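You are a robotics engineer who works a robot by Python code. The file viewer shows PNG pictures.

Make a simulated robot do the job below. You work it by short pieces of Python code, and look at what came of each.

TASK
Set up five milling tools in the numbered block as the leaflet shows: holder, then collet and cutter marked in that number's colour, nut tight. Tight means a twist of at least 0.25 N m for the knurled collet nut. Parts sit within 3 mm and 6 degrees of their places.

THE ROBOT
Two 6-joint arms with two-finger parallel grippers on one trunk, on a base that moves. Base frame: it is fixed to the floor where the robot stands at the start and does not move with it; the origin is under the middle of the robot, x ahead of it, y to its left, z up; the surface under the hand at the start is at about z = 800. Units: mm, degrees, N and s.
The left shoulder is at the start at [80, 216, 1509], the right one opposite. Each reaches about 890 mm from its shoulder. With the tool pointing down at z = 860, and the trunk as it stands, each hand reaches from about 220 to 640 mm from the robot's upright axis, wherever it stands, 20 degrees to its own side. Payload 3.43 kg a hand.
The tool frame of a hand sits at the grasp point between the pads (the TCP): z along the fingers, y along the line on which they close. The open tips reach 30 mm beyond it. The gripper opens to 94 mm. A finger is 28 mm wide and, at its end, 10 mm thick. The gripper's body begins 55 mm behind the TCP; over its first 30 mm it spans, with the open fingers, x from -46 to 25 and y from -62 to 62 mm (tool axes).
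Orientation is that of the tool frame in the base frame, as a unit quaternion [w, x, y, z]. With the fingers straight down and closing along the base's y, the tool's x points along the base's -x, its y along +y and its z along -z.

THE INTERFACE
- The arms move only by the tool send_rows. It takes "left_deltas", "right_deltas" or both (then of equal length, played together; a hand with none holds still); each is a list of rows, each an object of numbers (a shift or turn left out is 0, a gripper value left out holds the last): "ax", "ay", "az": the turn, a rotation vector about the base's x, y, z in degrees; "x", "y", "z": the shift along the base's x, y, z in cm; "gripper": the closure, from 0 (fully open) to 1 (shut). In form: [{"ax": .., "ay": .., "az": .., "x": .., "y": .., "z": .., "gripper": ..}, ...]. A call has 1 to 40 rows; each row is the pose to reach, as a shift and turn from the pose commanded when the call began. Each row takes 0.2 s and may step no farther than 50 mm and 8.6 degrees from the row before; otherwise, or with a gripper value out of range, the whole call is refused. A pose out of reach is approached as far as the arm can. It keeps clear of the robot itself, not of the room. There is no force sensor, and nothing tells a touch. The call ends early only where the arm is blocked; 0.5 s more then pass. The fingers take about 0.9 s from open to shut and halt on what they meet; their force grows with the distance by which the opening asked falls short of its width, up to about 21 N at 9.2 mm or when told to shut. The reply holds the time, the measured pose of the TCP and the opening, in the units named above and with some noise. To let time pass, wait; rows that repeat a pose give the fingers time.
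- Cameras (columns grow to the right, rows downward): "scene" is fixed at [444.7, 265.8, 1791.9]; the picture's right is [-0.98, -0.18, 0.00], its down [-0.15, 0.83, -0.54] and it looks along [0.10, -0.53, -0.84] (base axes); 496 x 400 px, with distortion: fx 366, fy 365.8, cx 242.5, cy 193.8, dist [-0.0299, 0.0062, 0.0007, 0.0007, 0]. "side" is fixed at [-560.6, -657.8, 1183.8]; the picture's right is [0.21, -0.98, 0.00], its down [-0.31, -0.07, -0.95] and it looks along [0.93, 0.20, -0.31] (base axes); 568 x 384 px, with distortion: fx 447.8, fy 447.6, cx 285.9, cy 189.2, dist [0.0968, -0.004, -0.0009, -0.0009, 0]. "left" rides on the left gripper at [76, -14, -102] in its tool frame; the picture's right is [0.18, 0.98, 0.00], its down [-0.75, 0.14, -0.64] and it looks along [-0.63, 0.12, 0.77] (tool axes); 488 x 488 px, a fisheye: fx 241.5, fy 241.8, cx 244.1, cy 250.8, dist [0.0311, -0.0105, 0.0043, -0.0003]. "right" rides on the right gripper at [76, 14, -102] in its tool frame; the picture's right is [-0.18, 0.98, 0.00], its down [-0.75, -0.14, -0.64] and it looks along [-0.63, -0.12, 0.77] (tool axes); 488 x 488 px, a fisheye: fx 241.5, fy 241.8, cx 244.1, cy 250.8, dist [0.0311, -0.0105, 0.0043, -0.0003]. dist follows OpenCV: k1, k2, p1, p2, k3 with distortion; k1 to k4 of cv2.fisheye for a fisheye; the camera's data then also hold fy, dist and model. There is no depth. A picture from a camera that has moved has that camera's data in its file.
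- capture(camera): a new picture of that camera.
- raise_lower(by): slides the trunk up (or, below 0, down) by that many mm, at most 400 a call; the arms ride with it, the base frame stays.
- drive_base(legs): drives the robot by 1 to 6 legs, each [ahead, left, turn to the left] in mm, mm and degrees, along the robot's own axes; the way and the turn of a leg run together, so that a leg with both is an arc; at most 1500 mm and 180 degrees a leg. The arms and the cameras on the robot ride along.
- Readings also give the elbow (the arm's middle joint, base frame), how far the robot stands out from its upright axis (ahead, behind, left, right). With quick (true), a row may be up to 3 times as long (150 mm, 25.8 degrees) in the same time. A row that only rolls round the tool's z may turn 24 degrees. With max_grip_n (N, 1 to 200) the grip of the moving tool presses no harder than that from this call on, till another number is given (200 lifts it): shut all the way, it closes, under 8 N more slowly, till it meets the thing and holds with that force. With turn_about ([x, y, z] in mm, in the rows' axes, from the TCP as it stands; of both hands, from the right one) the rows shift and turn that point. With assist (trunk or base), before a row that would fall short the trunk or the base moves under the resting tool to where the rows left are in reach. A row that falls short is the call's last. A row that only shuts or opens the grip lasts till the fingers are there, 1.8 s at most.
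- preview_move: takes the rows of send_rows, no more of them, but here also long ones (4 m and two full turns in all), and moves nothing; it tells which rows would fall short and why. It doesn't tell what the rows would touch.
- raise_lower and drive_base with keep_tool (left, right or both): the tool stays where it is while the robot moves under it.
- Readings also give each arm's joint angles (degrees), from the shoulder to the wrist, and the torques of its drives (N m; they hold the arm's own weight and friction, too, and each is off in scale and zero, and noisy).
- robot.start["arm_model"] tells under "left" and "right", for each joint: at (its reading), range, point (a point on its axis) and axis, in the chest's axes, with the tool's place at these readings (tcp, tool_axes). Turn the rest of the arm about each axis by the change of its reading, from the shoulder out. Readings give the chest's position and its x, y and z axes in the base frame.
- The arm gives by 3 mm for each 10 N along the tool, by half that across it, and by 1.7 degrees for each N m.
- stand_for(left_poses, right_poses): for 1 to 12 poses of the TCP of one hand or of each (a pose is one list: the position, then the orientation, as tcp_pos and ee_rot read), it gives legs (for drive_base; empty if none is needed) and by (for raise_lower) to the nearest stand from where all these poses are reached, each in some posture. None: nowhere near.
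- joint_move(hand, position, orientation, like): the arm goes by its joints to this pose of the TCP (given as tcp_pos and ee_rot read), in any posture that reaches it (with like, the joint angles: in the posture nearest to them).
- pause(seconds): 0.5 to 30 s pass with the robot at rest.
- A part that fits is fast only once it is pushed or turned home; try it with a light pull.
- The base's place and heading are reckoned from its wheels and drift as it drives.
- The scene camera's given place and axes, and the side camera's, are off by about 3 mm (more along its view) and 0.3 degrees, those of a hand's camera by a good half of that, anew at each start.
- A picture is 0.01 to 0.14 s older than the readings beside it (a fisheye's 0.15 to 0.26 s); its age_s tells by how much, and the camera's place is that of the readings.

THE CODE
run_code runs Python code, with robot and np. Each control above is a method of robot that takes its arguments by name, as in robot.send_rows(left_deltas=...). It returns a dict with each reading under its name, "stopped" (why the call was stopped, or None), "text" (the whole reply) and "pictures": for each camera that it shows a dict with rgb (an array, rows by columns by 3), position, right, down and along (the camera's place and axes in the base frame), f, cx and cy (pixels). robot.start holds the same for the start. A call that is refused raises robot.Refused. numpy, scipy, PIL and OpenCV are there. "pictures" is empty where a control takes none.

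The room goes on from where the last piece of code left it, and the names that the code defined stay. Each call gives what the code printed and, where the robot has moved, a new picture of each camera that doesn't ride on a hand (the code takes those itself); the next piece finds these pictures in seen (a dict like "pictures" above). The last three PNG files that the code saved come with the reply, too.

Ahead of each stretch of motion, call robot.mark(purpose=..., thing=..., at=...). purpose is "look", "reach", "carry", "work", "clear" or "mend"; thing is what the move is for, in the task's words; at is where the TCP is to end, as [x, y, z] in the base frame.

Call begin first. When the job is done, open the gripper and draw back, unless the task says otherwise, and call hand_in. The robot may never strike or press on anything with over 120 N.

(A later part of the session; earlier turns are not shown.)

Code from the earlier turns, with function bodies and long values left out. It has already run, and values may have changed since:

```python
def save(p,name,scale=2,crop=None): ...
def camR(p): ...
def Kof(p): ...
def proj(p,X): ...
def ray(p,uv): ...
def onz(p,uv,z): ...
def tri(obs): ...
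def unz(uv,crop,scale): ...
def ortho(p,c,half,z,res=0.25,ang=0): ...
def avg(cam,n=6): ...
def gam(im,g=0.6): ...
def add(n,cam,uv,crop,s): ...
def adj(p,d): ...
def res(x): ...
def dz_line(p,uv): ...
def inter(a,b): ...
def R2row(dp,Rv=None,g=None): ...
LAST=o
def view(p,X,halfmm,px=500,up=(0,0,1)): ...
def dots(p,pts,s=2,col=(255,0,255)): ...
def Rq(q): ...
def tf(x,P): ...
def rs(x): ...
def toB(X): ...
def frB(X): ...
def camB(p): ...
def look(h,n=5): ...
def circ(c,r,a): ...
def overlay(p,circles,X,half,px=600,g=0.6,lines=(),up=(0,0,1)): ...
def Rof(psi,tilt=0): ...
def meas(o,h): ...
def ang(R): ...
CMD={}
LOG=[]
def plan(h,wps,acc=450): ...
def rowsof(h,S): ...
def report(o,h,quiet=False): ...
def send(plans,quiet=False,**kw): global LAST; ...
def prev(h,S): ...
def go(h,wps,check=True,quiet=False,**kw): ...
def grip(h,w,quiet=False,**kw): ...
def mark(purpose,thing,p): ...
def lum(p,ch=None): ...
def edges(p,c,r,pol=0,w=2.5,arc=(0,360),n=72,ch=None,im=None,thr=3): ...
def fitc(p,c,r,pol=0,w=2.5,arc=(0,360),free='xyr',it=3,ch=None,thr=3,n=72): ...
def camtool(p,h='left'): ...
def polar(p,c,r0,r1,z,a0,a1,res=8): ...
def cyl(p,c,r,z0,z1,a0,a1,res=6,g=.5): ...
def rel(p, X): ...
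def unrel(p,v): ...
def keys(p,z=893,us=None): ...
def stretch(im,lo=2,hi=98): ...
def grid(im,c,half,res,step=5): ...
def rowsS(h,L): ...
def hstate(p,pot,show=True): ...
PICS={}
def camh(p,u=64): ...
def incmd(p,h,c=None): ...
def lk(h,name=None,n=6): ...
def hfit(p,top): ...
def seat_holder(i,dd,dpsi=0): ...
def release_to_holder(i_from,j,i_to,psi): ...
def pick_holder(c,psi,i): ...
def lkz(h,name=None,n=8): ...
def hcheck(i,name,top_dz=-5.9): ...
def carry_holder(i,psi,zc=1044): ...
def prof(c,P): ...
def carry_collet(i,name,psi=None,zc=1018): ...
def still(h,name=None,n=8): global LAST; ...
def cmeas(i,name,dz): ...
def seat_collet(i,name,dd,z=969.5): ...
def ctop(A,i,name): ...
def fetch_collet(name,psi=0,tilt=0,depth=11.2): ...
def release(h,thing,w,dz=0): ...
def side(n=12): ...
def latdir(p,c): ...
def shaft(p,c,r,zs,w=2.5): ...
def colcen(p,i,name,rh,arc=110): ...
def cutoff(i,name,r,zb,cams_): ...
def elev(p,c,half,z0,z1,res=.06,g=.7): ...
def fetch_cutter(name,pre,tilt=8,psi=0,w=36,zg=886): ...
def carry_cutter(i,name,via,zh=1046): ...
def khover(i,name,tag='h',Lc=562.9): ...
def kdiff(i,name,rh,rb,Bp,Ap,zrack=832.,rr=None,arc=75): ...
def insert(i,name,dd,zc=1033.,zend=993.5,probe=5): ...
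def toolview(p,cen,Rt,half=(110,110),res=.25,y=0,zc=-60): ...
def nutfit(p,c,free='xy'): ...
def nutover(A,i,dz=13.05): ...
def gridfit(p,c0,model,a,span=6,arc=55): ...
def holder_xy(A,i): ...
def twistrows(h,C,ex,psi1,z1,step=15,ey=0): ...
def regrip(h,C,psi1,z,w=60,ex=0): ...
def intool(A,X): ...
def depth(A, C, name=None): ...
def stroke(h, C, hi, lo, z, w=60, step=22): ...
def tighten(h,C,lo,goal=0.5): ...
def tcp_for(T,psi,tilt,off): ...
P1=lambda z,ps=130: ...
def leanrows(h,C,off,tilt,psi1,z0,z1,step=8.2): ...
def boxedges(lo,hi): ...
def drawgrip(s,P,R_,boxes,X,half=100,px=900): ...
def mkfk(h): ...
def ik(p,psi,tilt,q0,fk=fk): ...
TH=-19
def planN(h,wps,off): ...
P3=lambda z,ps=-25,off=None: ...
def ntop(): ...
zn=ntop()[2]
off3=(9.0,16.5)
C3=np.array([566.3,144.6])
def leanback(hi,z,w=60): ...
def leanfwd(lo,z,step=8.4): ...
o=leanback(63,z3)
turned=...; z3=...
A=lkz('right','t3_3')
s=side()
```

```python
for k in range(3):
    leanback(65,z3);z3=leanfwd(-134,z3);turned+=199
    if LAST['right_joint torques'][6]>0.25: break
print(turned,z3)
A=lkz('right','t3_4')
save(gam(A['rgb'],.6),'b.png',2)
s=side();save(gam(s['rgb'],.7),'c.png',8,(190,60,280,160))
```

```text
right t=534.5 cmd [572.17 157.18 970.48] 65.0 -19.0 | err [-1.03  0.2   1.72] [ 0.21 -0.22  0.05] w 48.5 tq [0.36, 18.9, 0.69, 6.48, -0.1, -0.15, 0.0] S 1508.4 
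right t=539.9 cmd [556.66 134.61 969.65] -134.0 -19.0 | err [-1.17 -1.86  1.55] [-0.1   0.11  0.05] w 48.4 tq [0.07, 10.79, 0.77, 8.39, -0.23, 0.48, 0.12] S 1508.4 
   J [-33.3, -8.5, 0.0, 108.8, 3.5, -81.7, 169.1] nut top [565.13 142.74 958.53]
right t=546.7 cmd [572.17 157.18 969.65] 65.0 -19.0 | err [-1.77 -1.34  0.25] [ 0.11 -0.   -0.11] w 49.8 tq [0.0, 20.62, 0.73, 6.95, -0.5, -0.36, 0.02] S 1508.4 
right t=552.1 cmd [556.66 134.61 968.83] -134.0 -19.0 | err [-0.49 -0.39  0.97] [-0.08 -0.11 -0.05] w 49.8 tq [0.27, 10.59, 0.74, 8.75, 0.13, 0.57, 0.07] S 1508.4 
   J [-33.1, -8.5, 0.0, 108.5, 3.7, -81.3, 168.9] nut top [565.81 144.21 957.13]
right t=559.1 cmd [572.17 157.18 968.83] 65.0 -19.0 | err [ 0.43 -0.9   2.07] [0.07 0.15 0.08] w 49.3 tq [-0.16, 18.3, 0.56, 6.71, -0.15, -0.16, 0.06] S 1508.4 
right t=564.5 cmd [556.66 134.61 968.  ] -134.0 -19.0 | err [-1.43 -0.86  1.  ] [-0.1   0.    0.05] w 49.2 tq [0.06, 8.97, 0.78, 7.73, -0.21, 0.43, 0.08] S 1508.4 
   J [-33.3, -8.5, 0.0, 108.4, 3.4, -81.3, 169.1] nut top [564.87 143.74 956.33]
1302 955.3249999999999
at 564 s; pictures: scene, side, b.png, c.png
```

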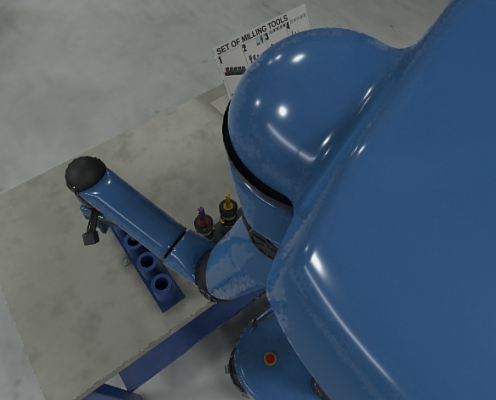

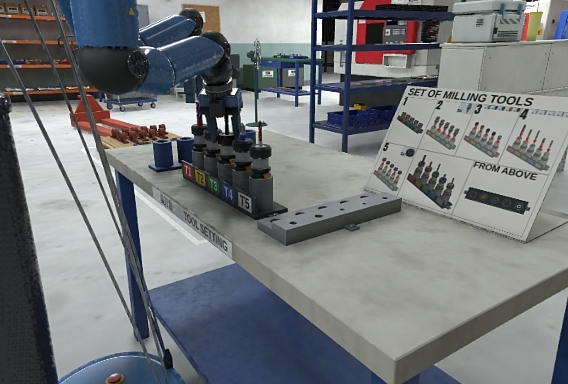

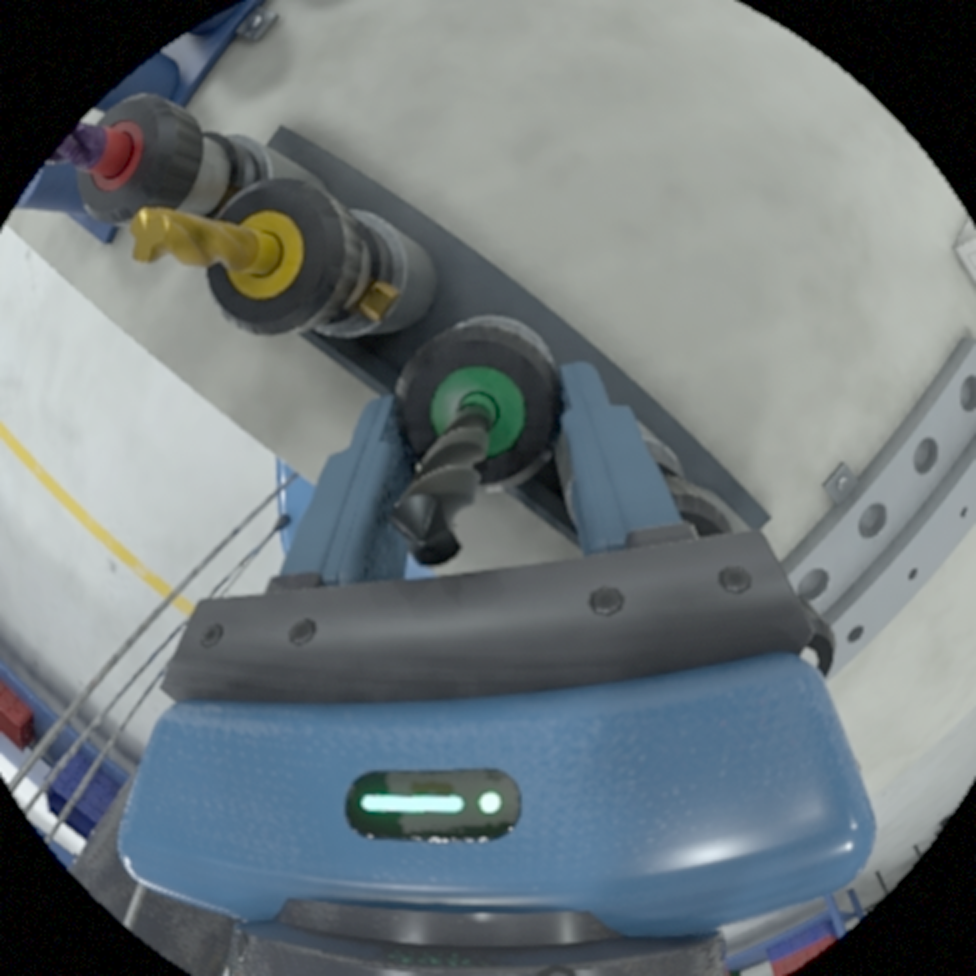

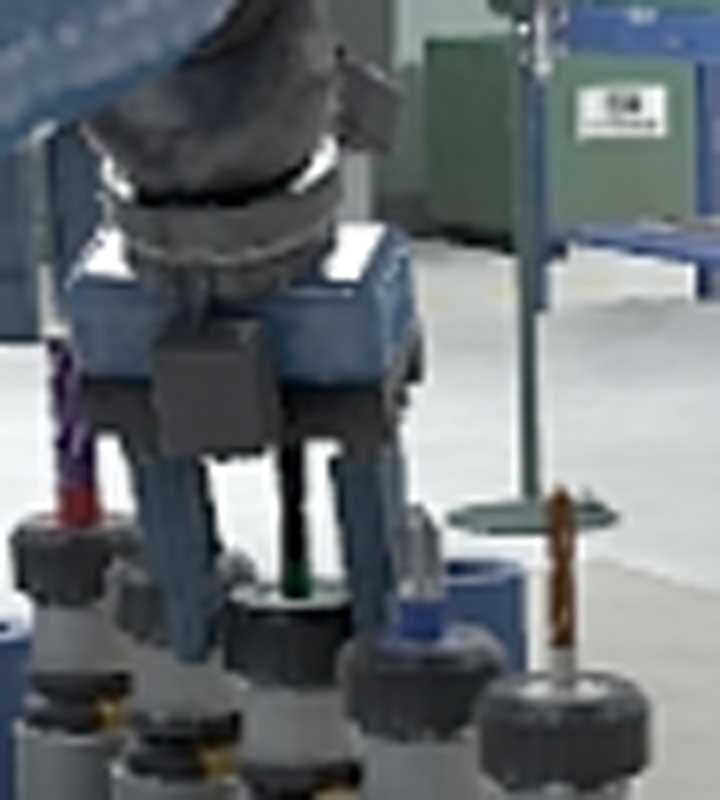

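```python
leanback(63,z3);z3=leanfwd(-87,z3);turned+=150
while True:
    tq=LAST['right_joint torques'][6]
    if tq>=0.53: print('tight',tq,turned);break
    d=25 if tq<0.15 else float(np.clip((0.6-tq)/0.0115,6,25))
    ps=max(CMD['right']['psi']-d,-135)
    if CMD['right']['psi']-ps<2: print('wrist at its end');break
    turned+=CMD['right']['psi']-ps;z3=leanfwd(ps,z3,7)
A=lkz('right','t3_5')
save(gam(A['rgb'],.6),'b.png',2)
s=side();save(gam(s['rgb'],.7),'c.png',8,(190,60,280,160))
```

```text
right t=571.8 cmd [572.6  156.97 968.  ] 63.0 -19.0 | err [-1.14 -0.8   1.3 ] [ 0.06 -0.02  0.12] w 49.2 tq [-0.12, 18.85, 0.56, 6.63, -0.25, -0.14, 0.1] S 1508.4 
right t=575.9 cmd [567.03 130.74 967.37] -87.0 -19.0 | err [-0.52 -1.31  1.43] [ 0.72 -0.26  0.13] w 49.2 tq [0.21, 11.27, 0.77, 7.53, 0.69, 0.23, 0.39] S 1508.4 
   J [-24.2, -2.0, 0.0, 101.7, 17.7, -92.0, 114.0] nut top [565.78 143.29 956.13]
right t=577.0 cmd [562.65 131.21 967.29] -105.3 -19.0 | err [-2.27 -0.7   1.81] [ 0.73 -0.13  0.09] w 49.7 tq [-1.02, 9.03, 0.7, 7.48, 0.78, 0.06, 0.38] S 1508.4 
   J [-26.6, -5.4, 0.0, 105.3, 13.9, -86.6, 133.6] nut top [564.03 143.9  956.43]
right t=578.2 cmd [558.46 133.14 967.22] -124.4 -19.0 | err [-0.82 -1.79  0.18] [ 0.22 -0.11 -0.12] w 48.4 tq [-0.07, 9.21, 0.8, 7.63, -0.05, 0.31, 0.06] S 1508.4 
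   J [-30.6, -7.9, 0.0, 107.7, 7.7, -82.2, 156.6] nut top [565.48 142.81 954.73]
right t=579.1 cmd [556.48 134.78 967.17] -135.0 -19.0 | err [-1.38 -0.6   1.73] [ 0.54 -0.22  0.11] w 48.1 tq [0.01, 9.8, 0.74, 6.9, -0.1, 0.39, 0.37] S 1508.4 
   J [-33.3, -8.6, 0.0, 108.3, 3.4, -81.0, 169.4] nut top [564.92 144.   956.23]
wrist at its end
at 579 s; pictures: scene, side, b.png, c.png
```

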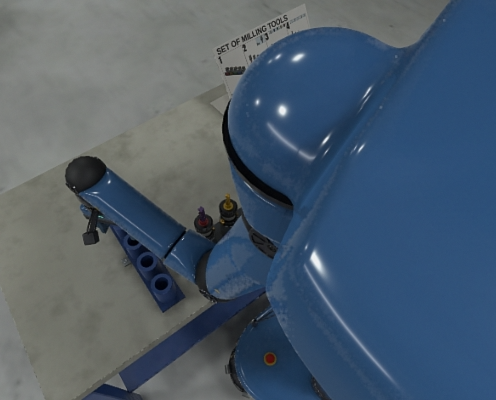

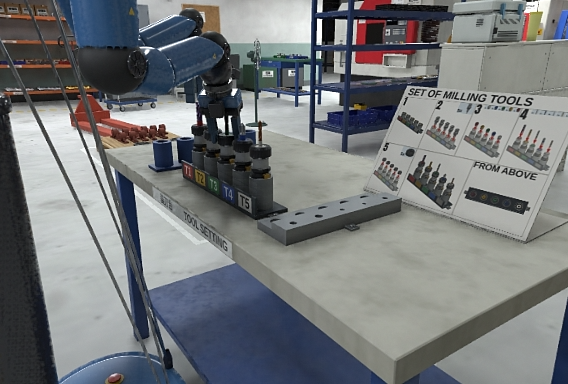

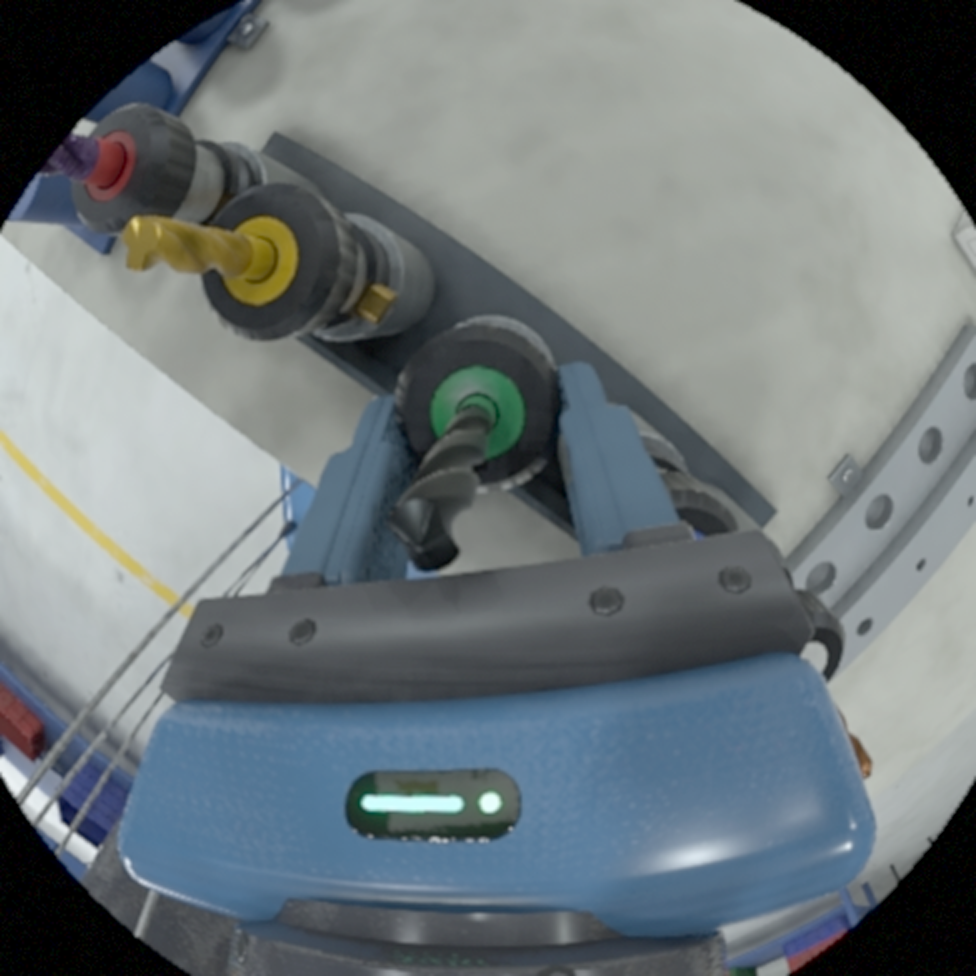

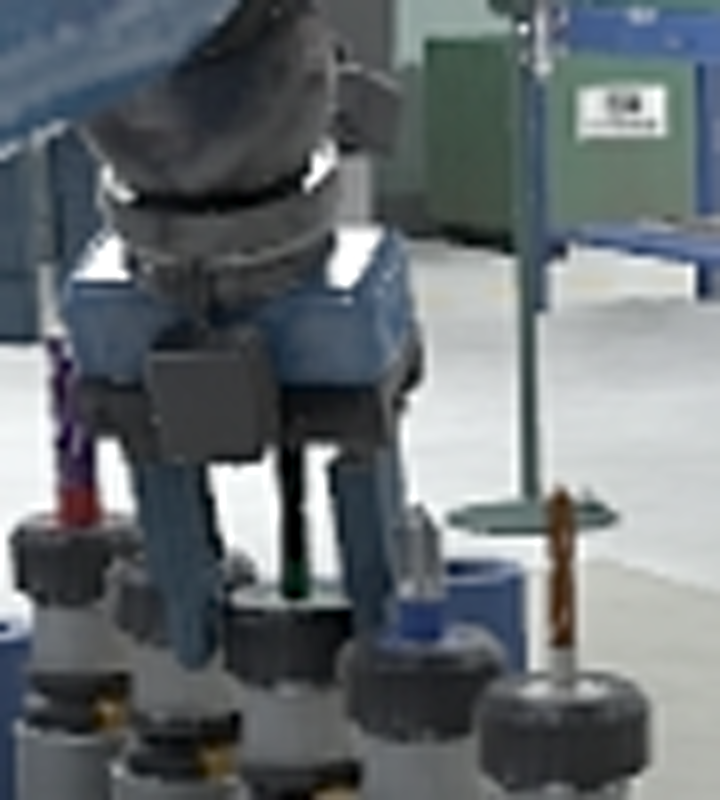

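```python
c=dict(CMD['right']);offA=off3;THA=TH;offB=(6.5,13.5);THB=-22;z3=954.6
n=9;f=np.cumsum(np.r_[.5,np.ones(n-2),.5]);f/=f[-1]
S1=[]
for t in f:
    ps=c['psi']+(-71-c['psi'])*t;th=THA+(THB-THA)*t;of=tuple(np.array(offA)+(np.array(offB)-np.array(offA))*t)
    S1.append(np.r_[tcp_for([*C3,z3],ps,th,of),ps,th,60])
S1=np.array(S1);S2=S1[-1:].copy();S2[0,5]=0
S=np.vstack([rowsS('right',[dict(w=60)]),S1,S2]);t=prev('right',S);print(t);assert 'every row is in reach' in t
mark('work','collet nut',S[-1][:3])
send({'right':S});off3=offB;TH=THB
A=lkz('right','t3_6')
save(gam(A['rgb'],.6),'b.png',2)
s=side();save(gam(s['rgb'],.7),'c.png',8,(190,60,280,160))
```

```text
every row is in reach
right t=583.4 cmd [569.91 134.12 964.68] -71.0 -22.0 | err [-1.28 -2.    0.92] [ 0.29 -0.4   0.19] w 48.6 tq [0.03, 13.43, 0.64, 6.99, 0.51, -0.01, 0.03] S 1508.4
at 583 s; pictures: scene, side, b.png, c.png
```

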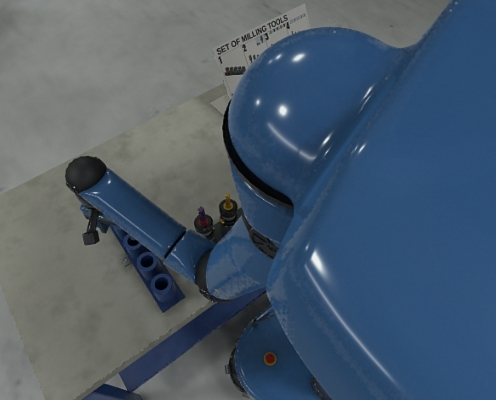

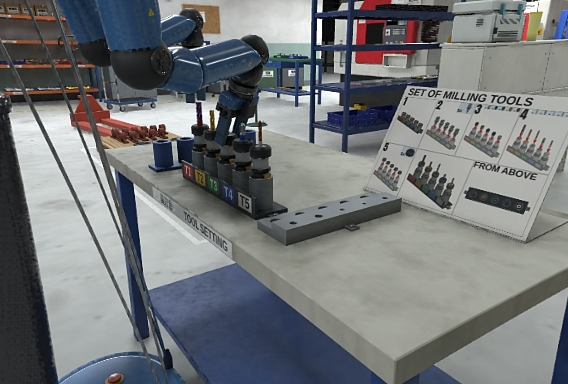

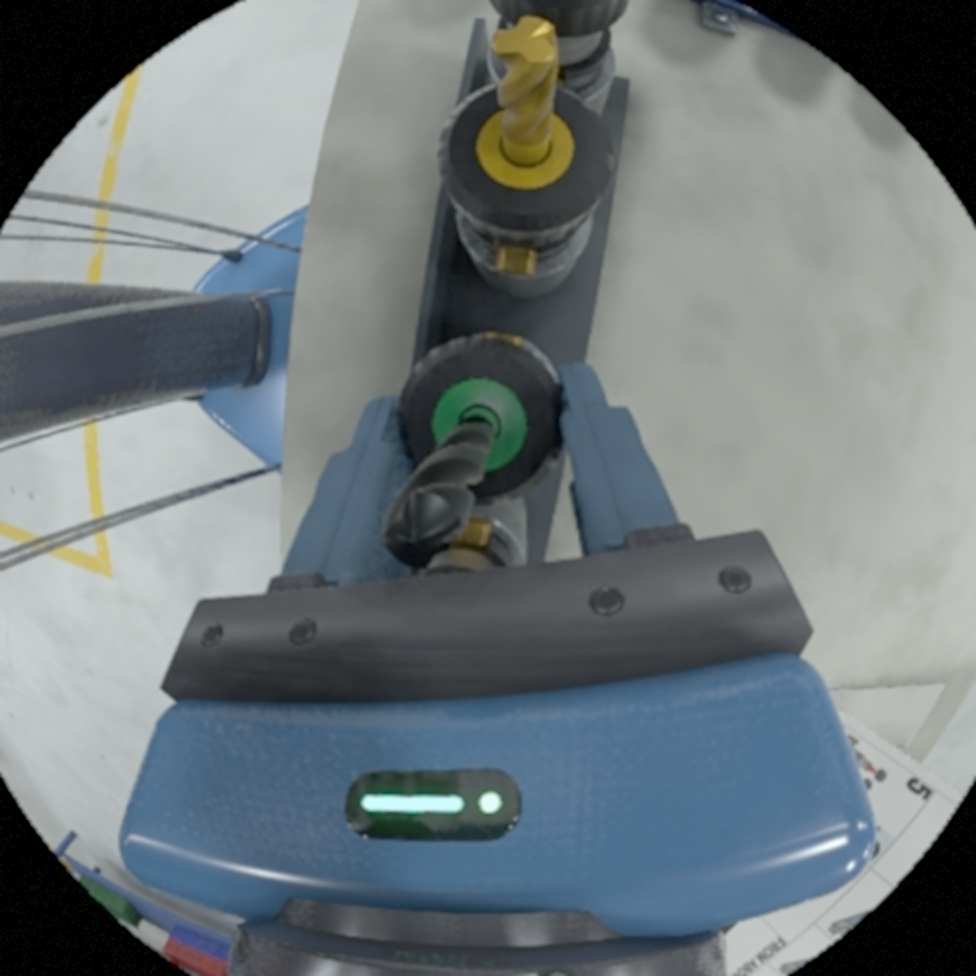

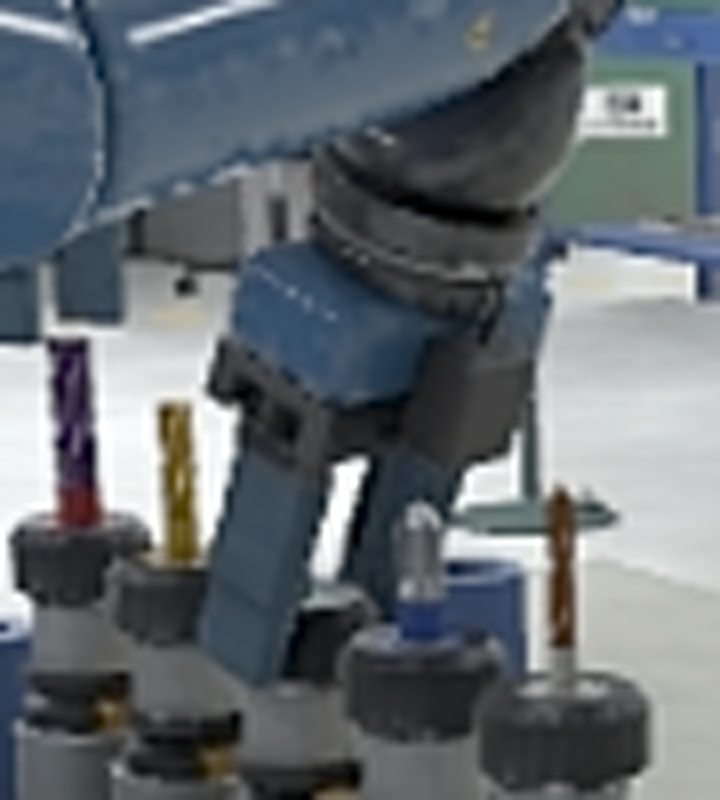

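```python
for d in (13,7,6,6,6):
    z3=leanfwd(CMD['right']['psi']-d,z3,7)
    tq=LAST['right_joint torques'][6]
    if tq>=0.53 or LAST['right_gripper_width']>49.2: break
A=lkz('right','t3_7')
save(gam(A['rgb'],.6),'b.png',2)
```

```text
right t=584.6 cmd [567.46 133.58 964.63] -84.0 -22.0 | err [-0.85 -0.05  1.87] [0.96 0.19 0.02] w 48.7 tq [0.0, 11.8, 0.63, 7.49, 0.37, 0.43, 0.57] S 1508.4 
   J [-23.0, -1.6, 0.0, 100.3, 20.8, -91.7, 109.7] nut top [565.45 144.55 956.42]
at 585 s; pictures: scene, side, b.png
```

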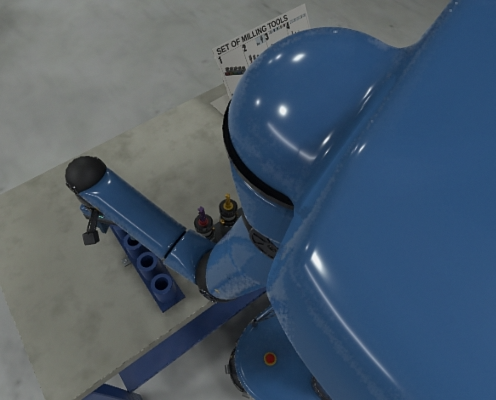

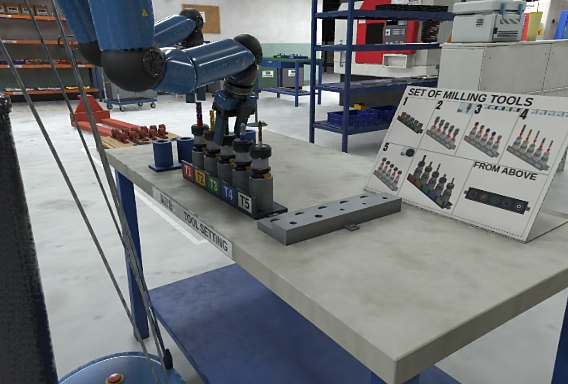

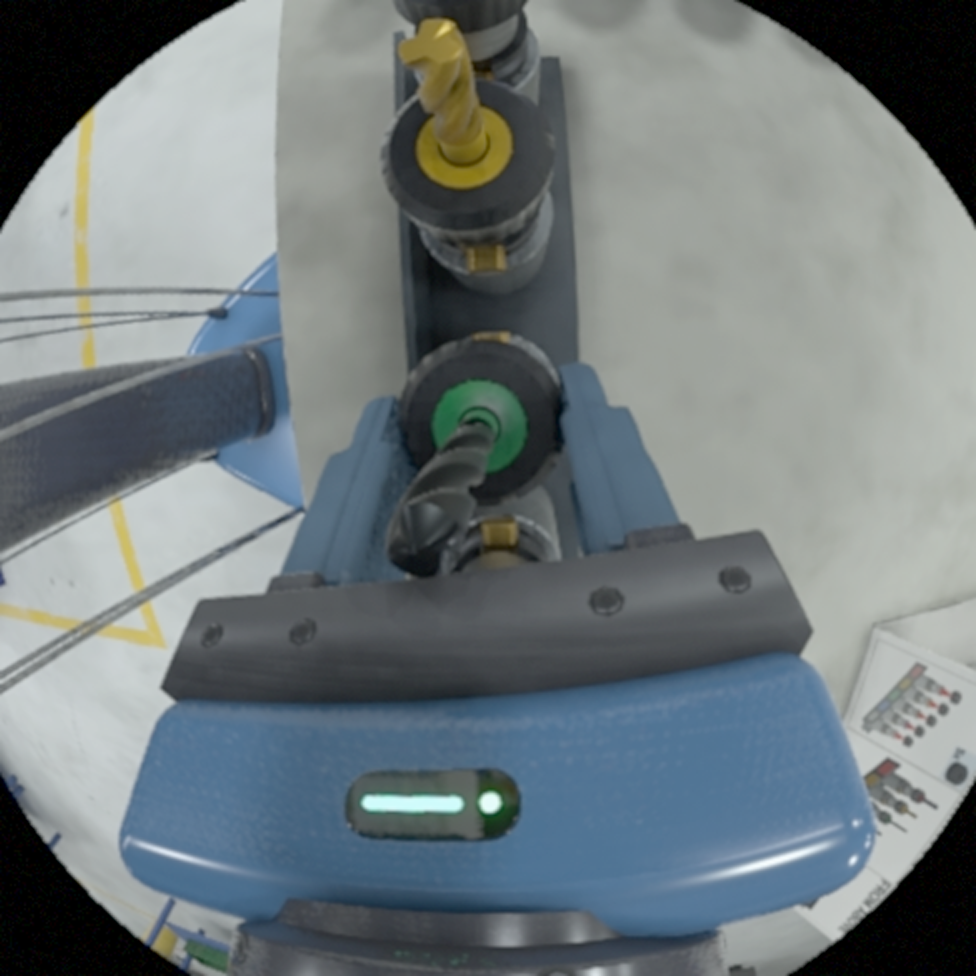

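```python
c=dict(CMD['right']);zt=Rof(c['psi'],c['tilt'])[:,2]
W=[dict(p=c['p']-105*zt,r=25,v=150),dict(p=[720,50,1095],psi=-125,tilt=-12,w=94,v=170)]
CMD['right']=dict(c,w=66);S=plan('right',W);CMD['right']=c
print(S.round(0));t=prev('right',S);print(t);assert 'every row is in reach' in t
release('right','collet nut',66)
mark('clear','milling tools',[720,50,1095])
go('right',W)
A=still('right','final_r')
save(gam(A['rgb'],.7),'a.png',2)
Lp=look('left',8);save(gam(Lp['rgb'],.7),'b.png',2)
s=side(24);PICS['final_s']=s;save(gam(s['rgb'],.75),'c.png',7,(165,85,305,225))
```

```text
[[ 568.  130.  973.  -84.  -22.   66.]
 [ 569.  121.  995.  -84.  -22.   66.]
 [ 570.  111. 1021.  -84.  -22.   66.]
 [ 571.  102. 1044.  -84.  -22.   66.]
 [ 578.   94. 1060.  -86.  -22.   67.]
 [ 592.   88. 1067.  -90.  -21.   70.]
 [ 612.   82. 1071.  -95.  -19.   74.]
 [ 633.   76. 1076. -101.  -18.   78.]
 [ 655.   69. 1081. -107.  -16.   82.]
 [ 676.   63. 1085. -113.  -15.   86.]
 [ 698.   57. 1090. -119.  -13.   90.]
 [ 714.   52. 1094. -123.  -12.   93.]
 [ 720.   50. 1095. -125.  -12.   94.]]
every row is in reach
right t=588.7 cmd [ 720.   50. 1095.] -125.0 -12.0 | err [-0.17 -1.21  2.1 ] [ 0.26 -0.13 -0.13] w 92.4 tq [0.06, 19.26, 0.62, 6.97, 0.12, 0.21, 0.0] S 1508.4
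at 589 s; pictures: scene, side, a.png, b.png, c.png
```

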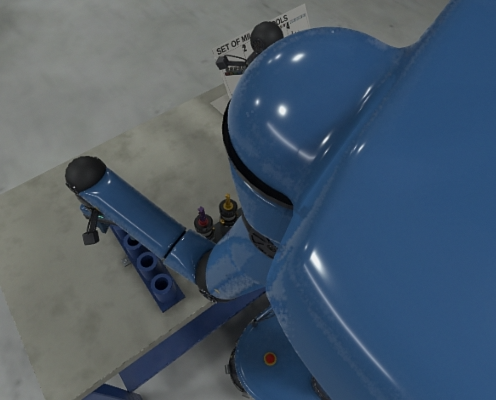

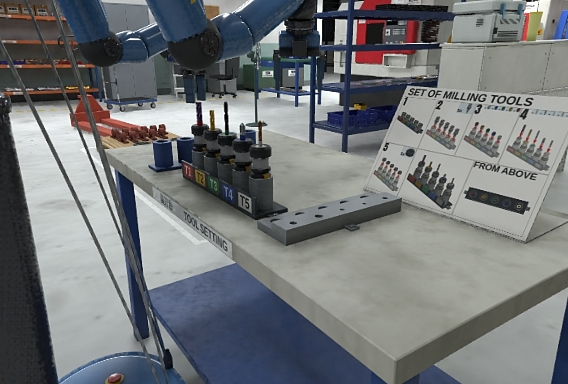

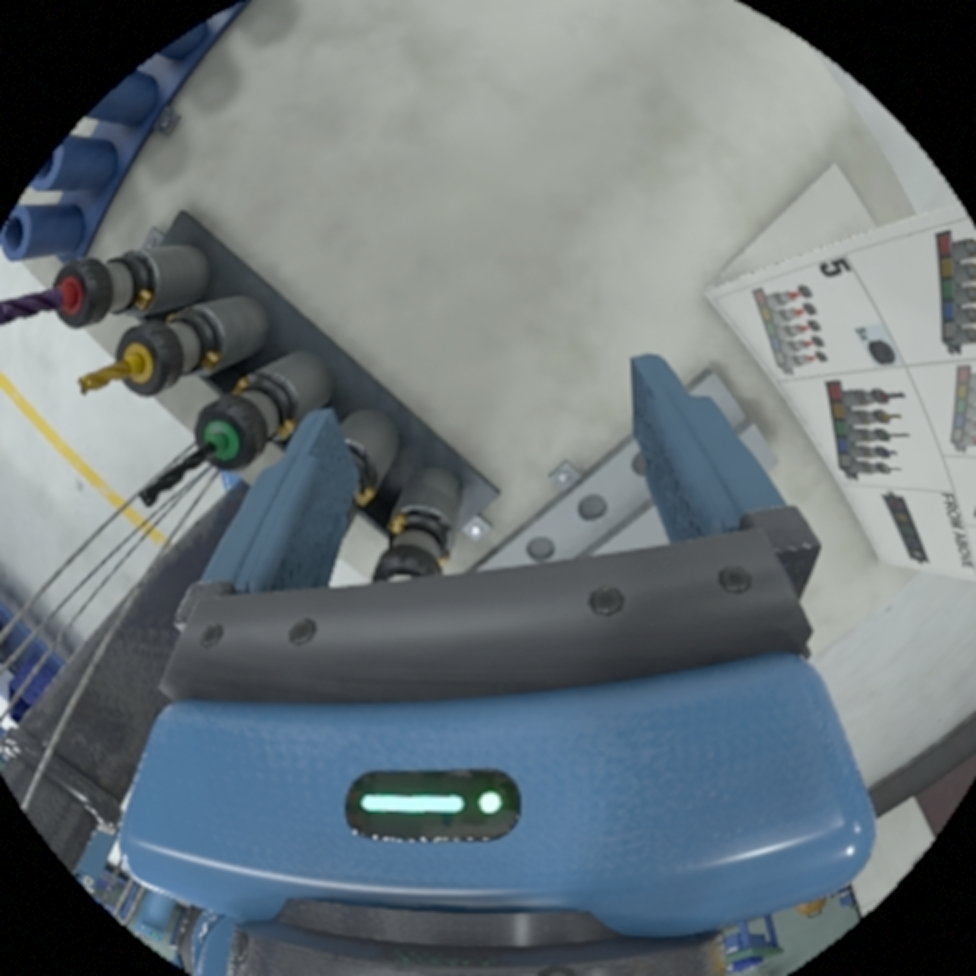

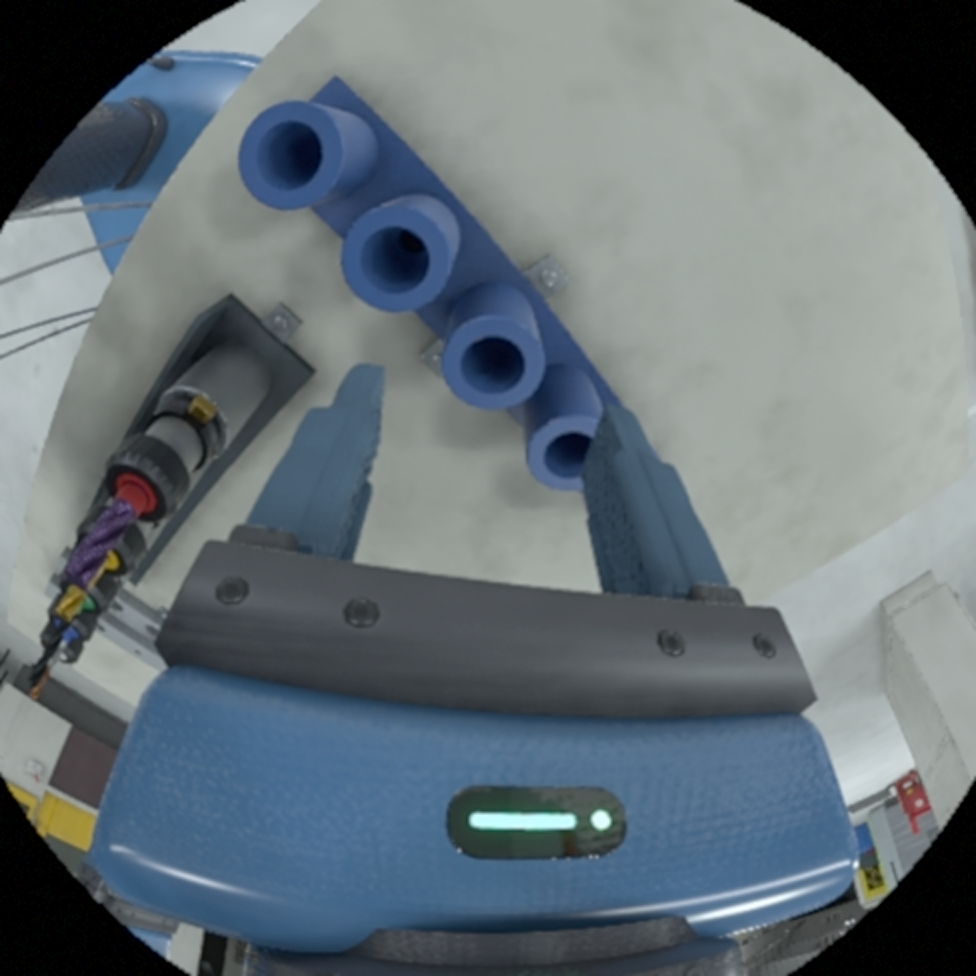

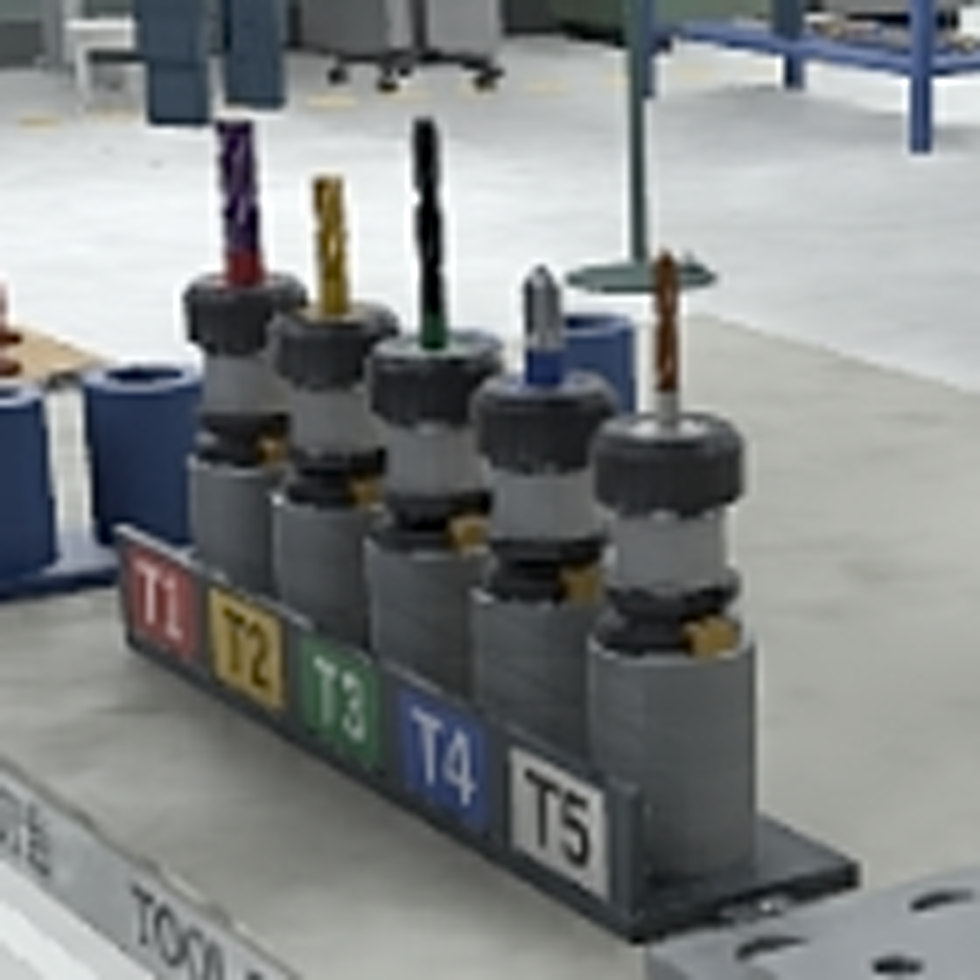

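```python
s=PICS['final_s'];A=PICS['final_r']
Cs={1:(565,305),2:(566,225.1),3:(566.3,144.7),4:(566.2,65.2),5:(566.5,-14.5)};tops={1:1018,2:1006,3:1038,4:995,5:1012}
circ_=[((*Cs[i],955.2),21) for i in Cs]+[((*Cs[i],933.7),24.3) for i in Cs]+[((*Cs[i],tops[i]),4) for i in Cs]
save(overlay(s,circ_,[566,145,950],125,950,.7),'a.png',1)
for i in (1,2,3):
    print(i,fitc(A,[*Cs[i],955.2],13.1,-1,2.5,free='xy',thr=1.5))
save(gam(view(s,[900,-210,875],85,800)['rgb'],.8),'b.png',1)
print(LAST['left_gripper_width'],LAST['right_gripper_width'],toB(LAST['left_tcp_pos']),toB(LAST['right_tcp_pos']))
```

```text
1 (array([566.75, 304.18, 955.2 ]), 13.1, 57, 0.105)
2 (array([566.68, 225.27, 955.2 ]), 13.1, 64, 0.094)
3 (array([566.65, 144.85, 955.2 ]), 13.1, 62, 0.104)
66.1 92.4 [ 641.22  490.44 1026.5 ] [ 719.62   49.01 1097.  ]
at 589 s; pictures: a.png, b.png
```

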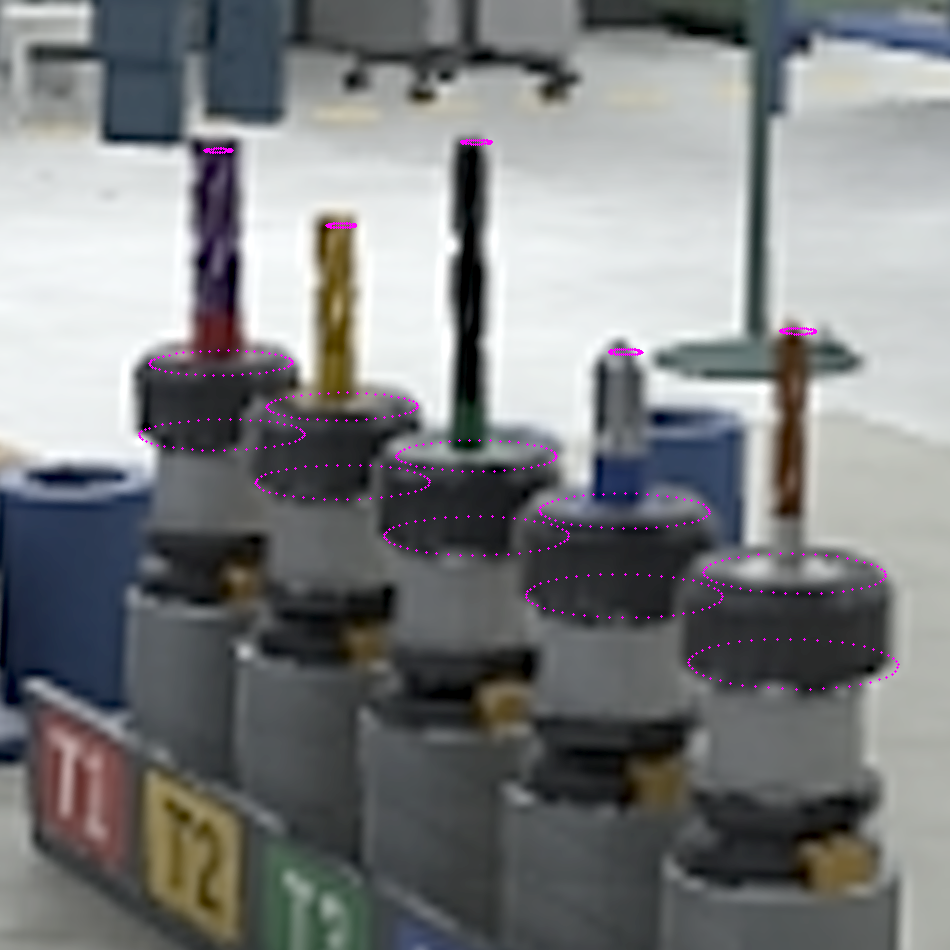

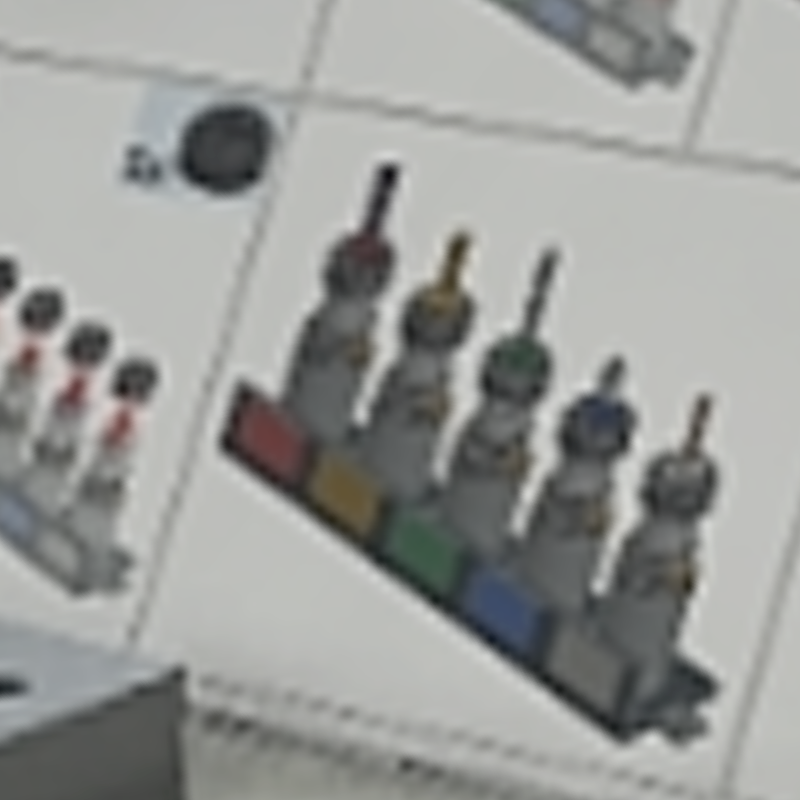

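Request:
hand_in()

```text
Handed in.
```

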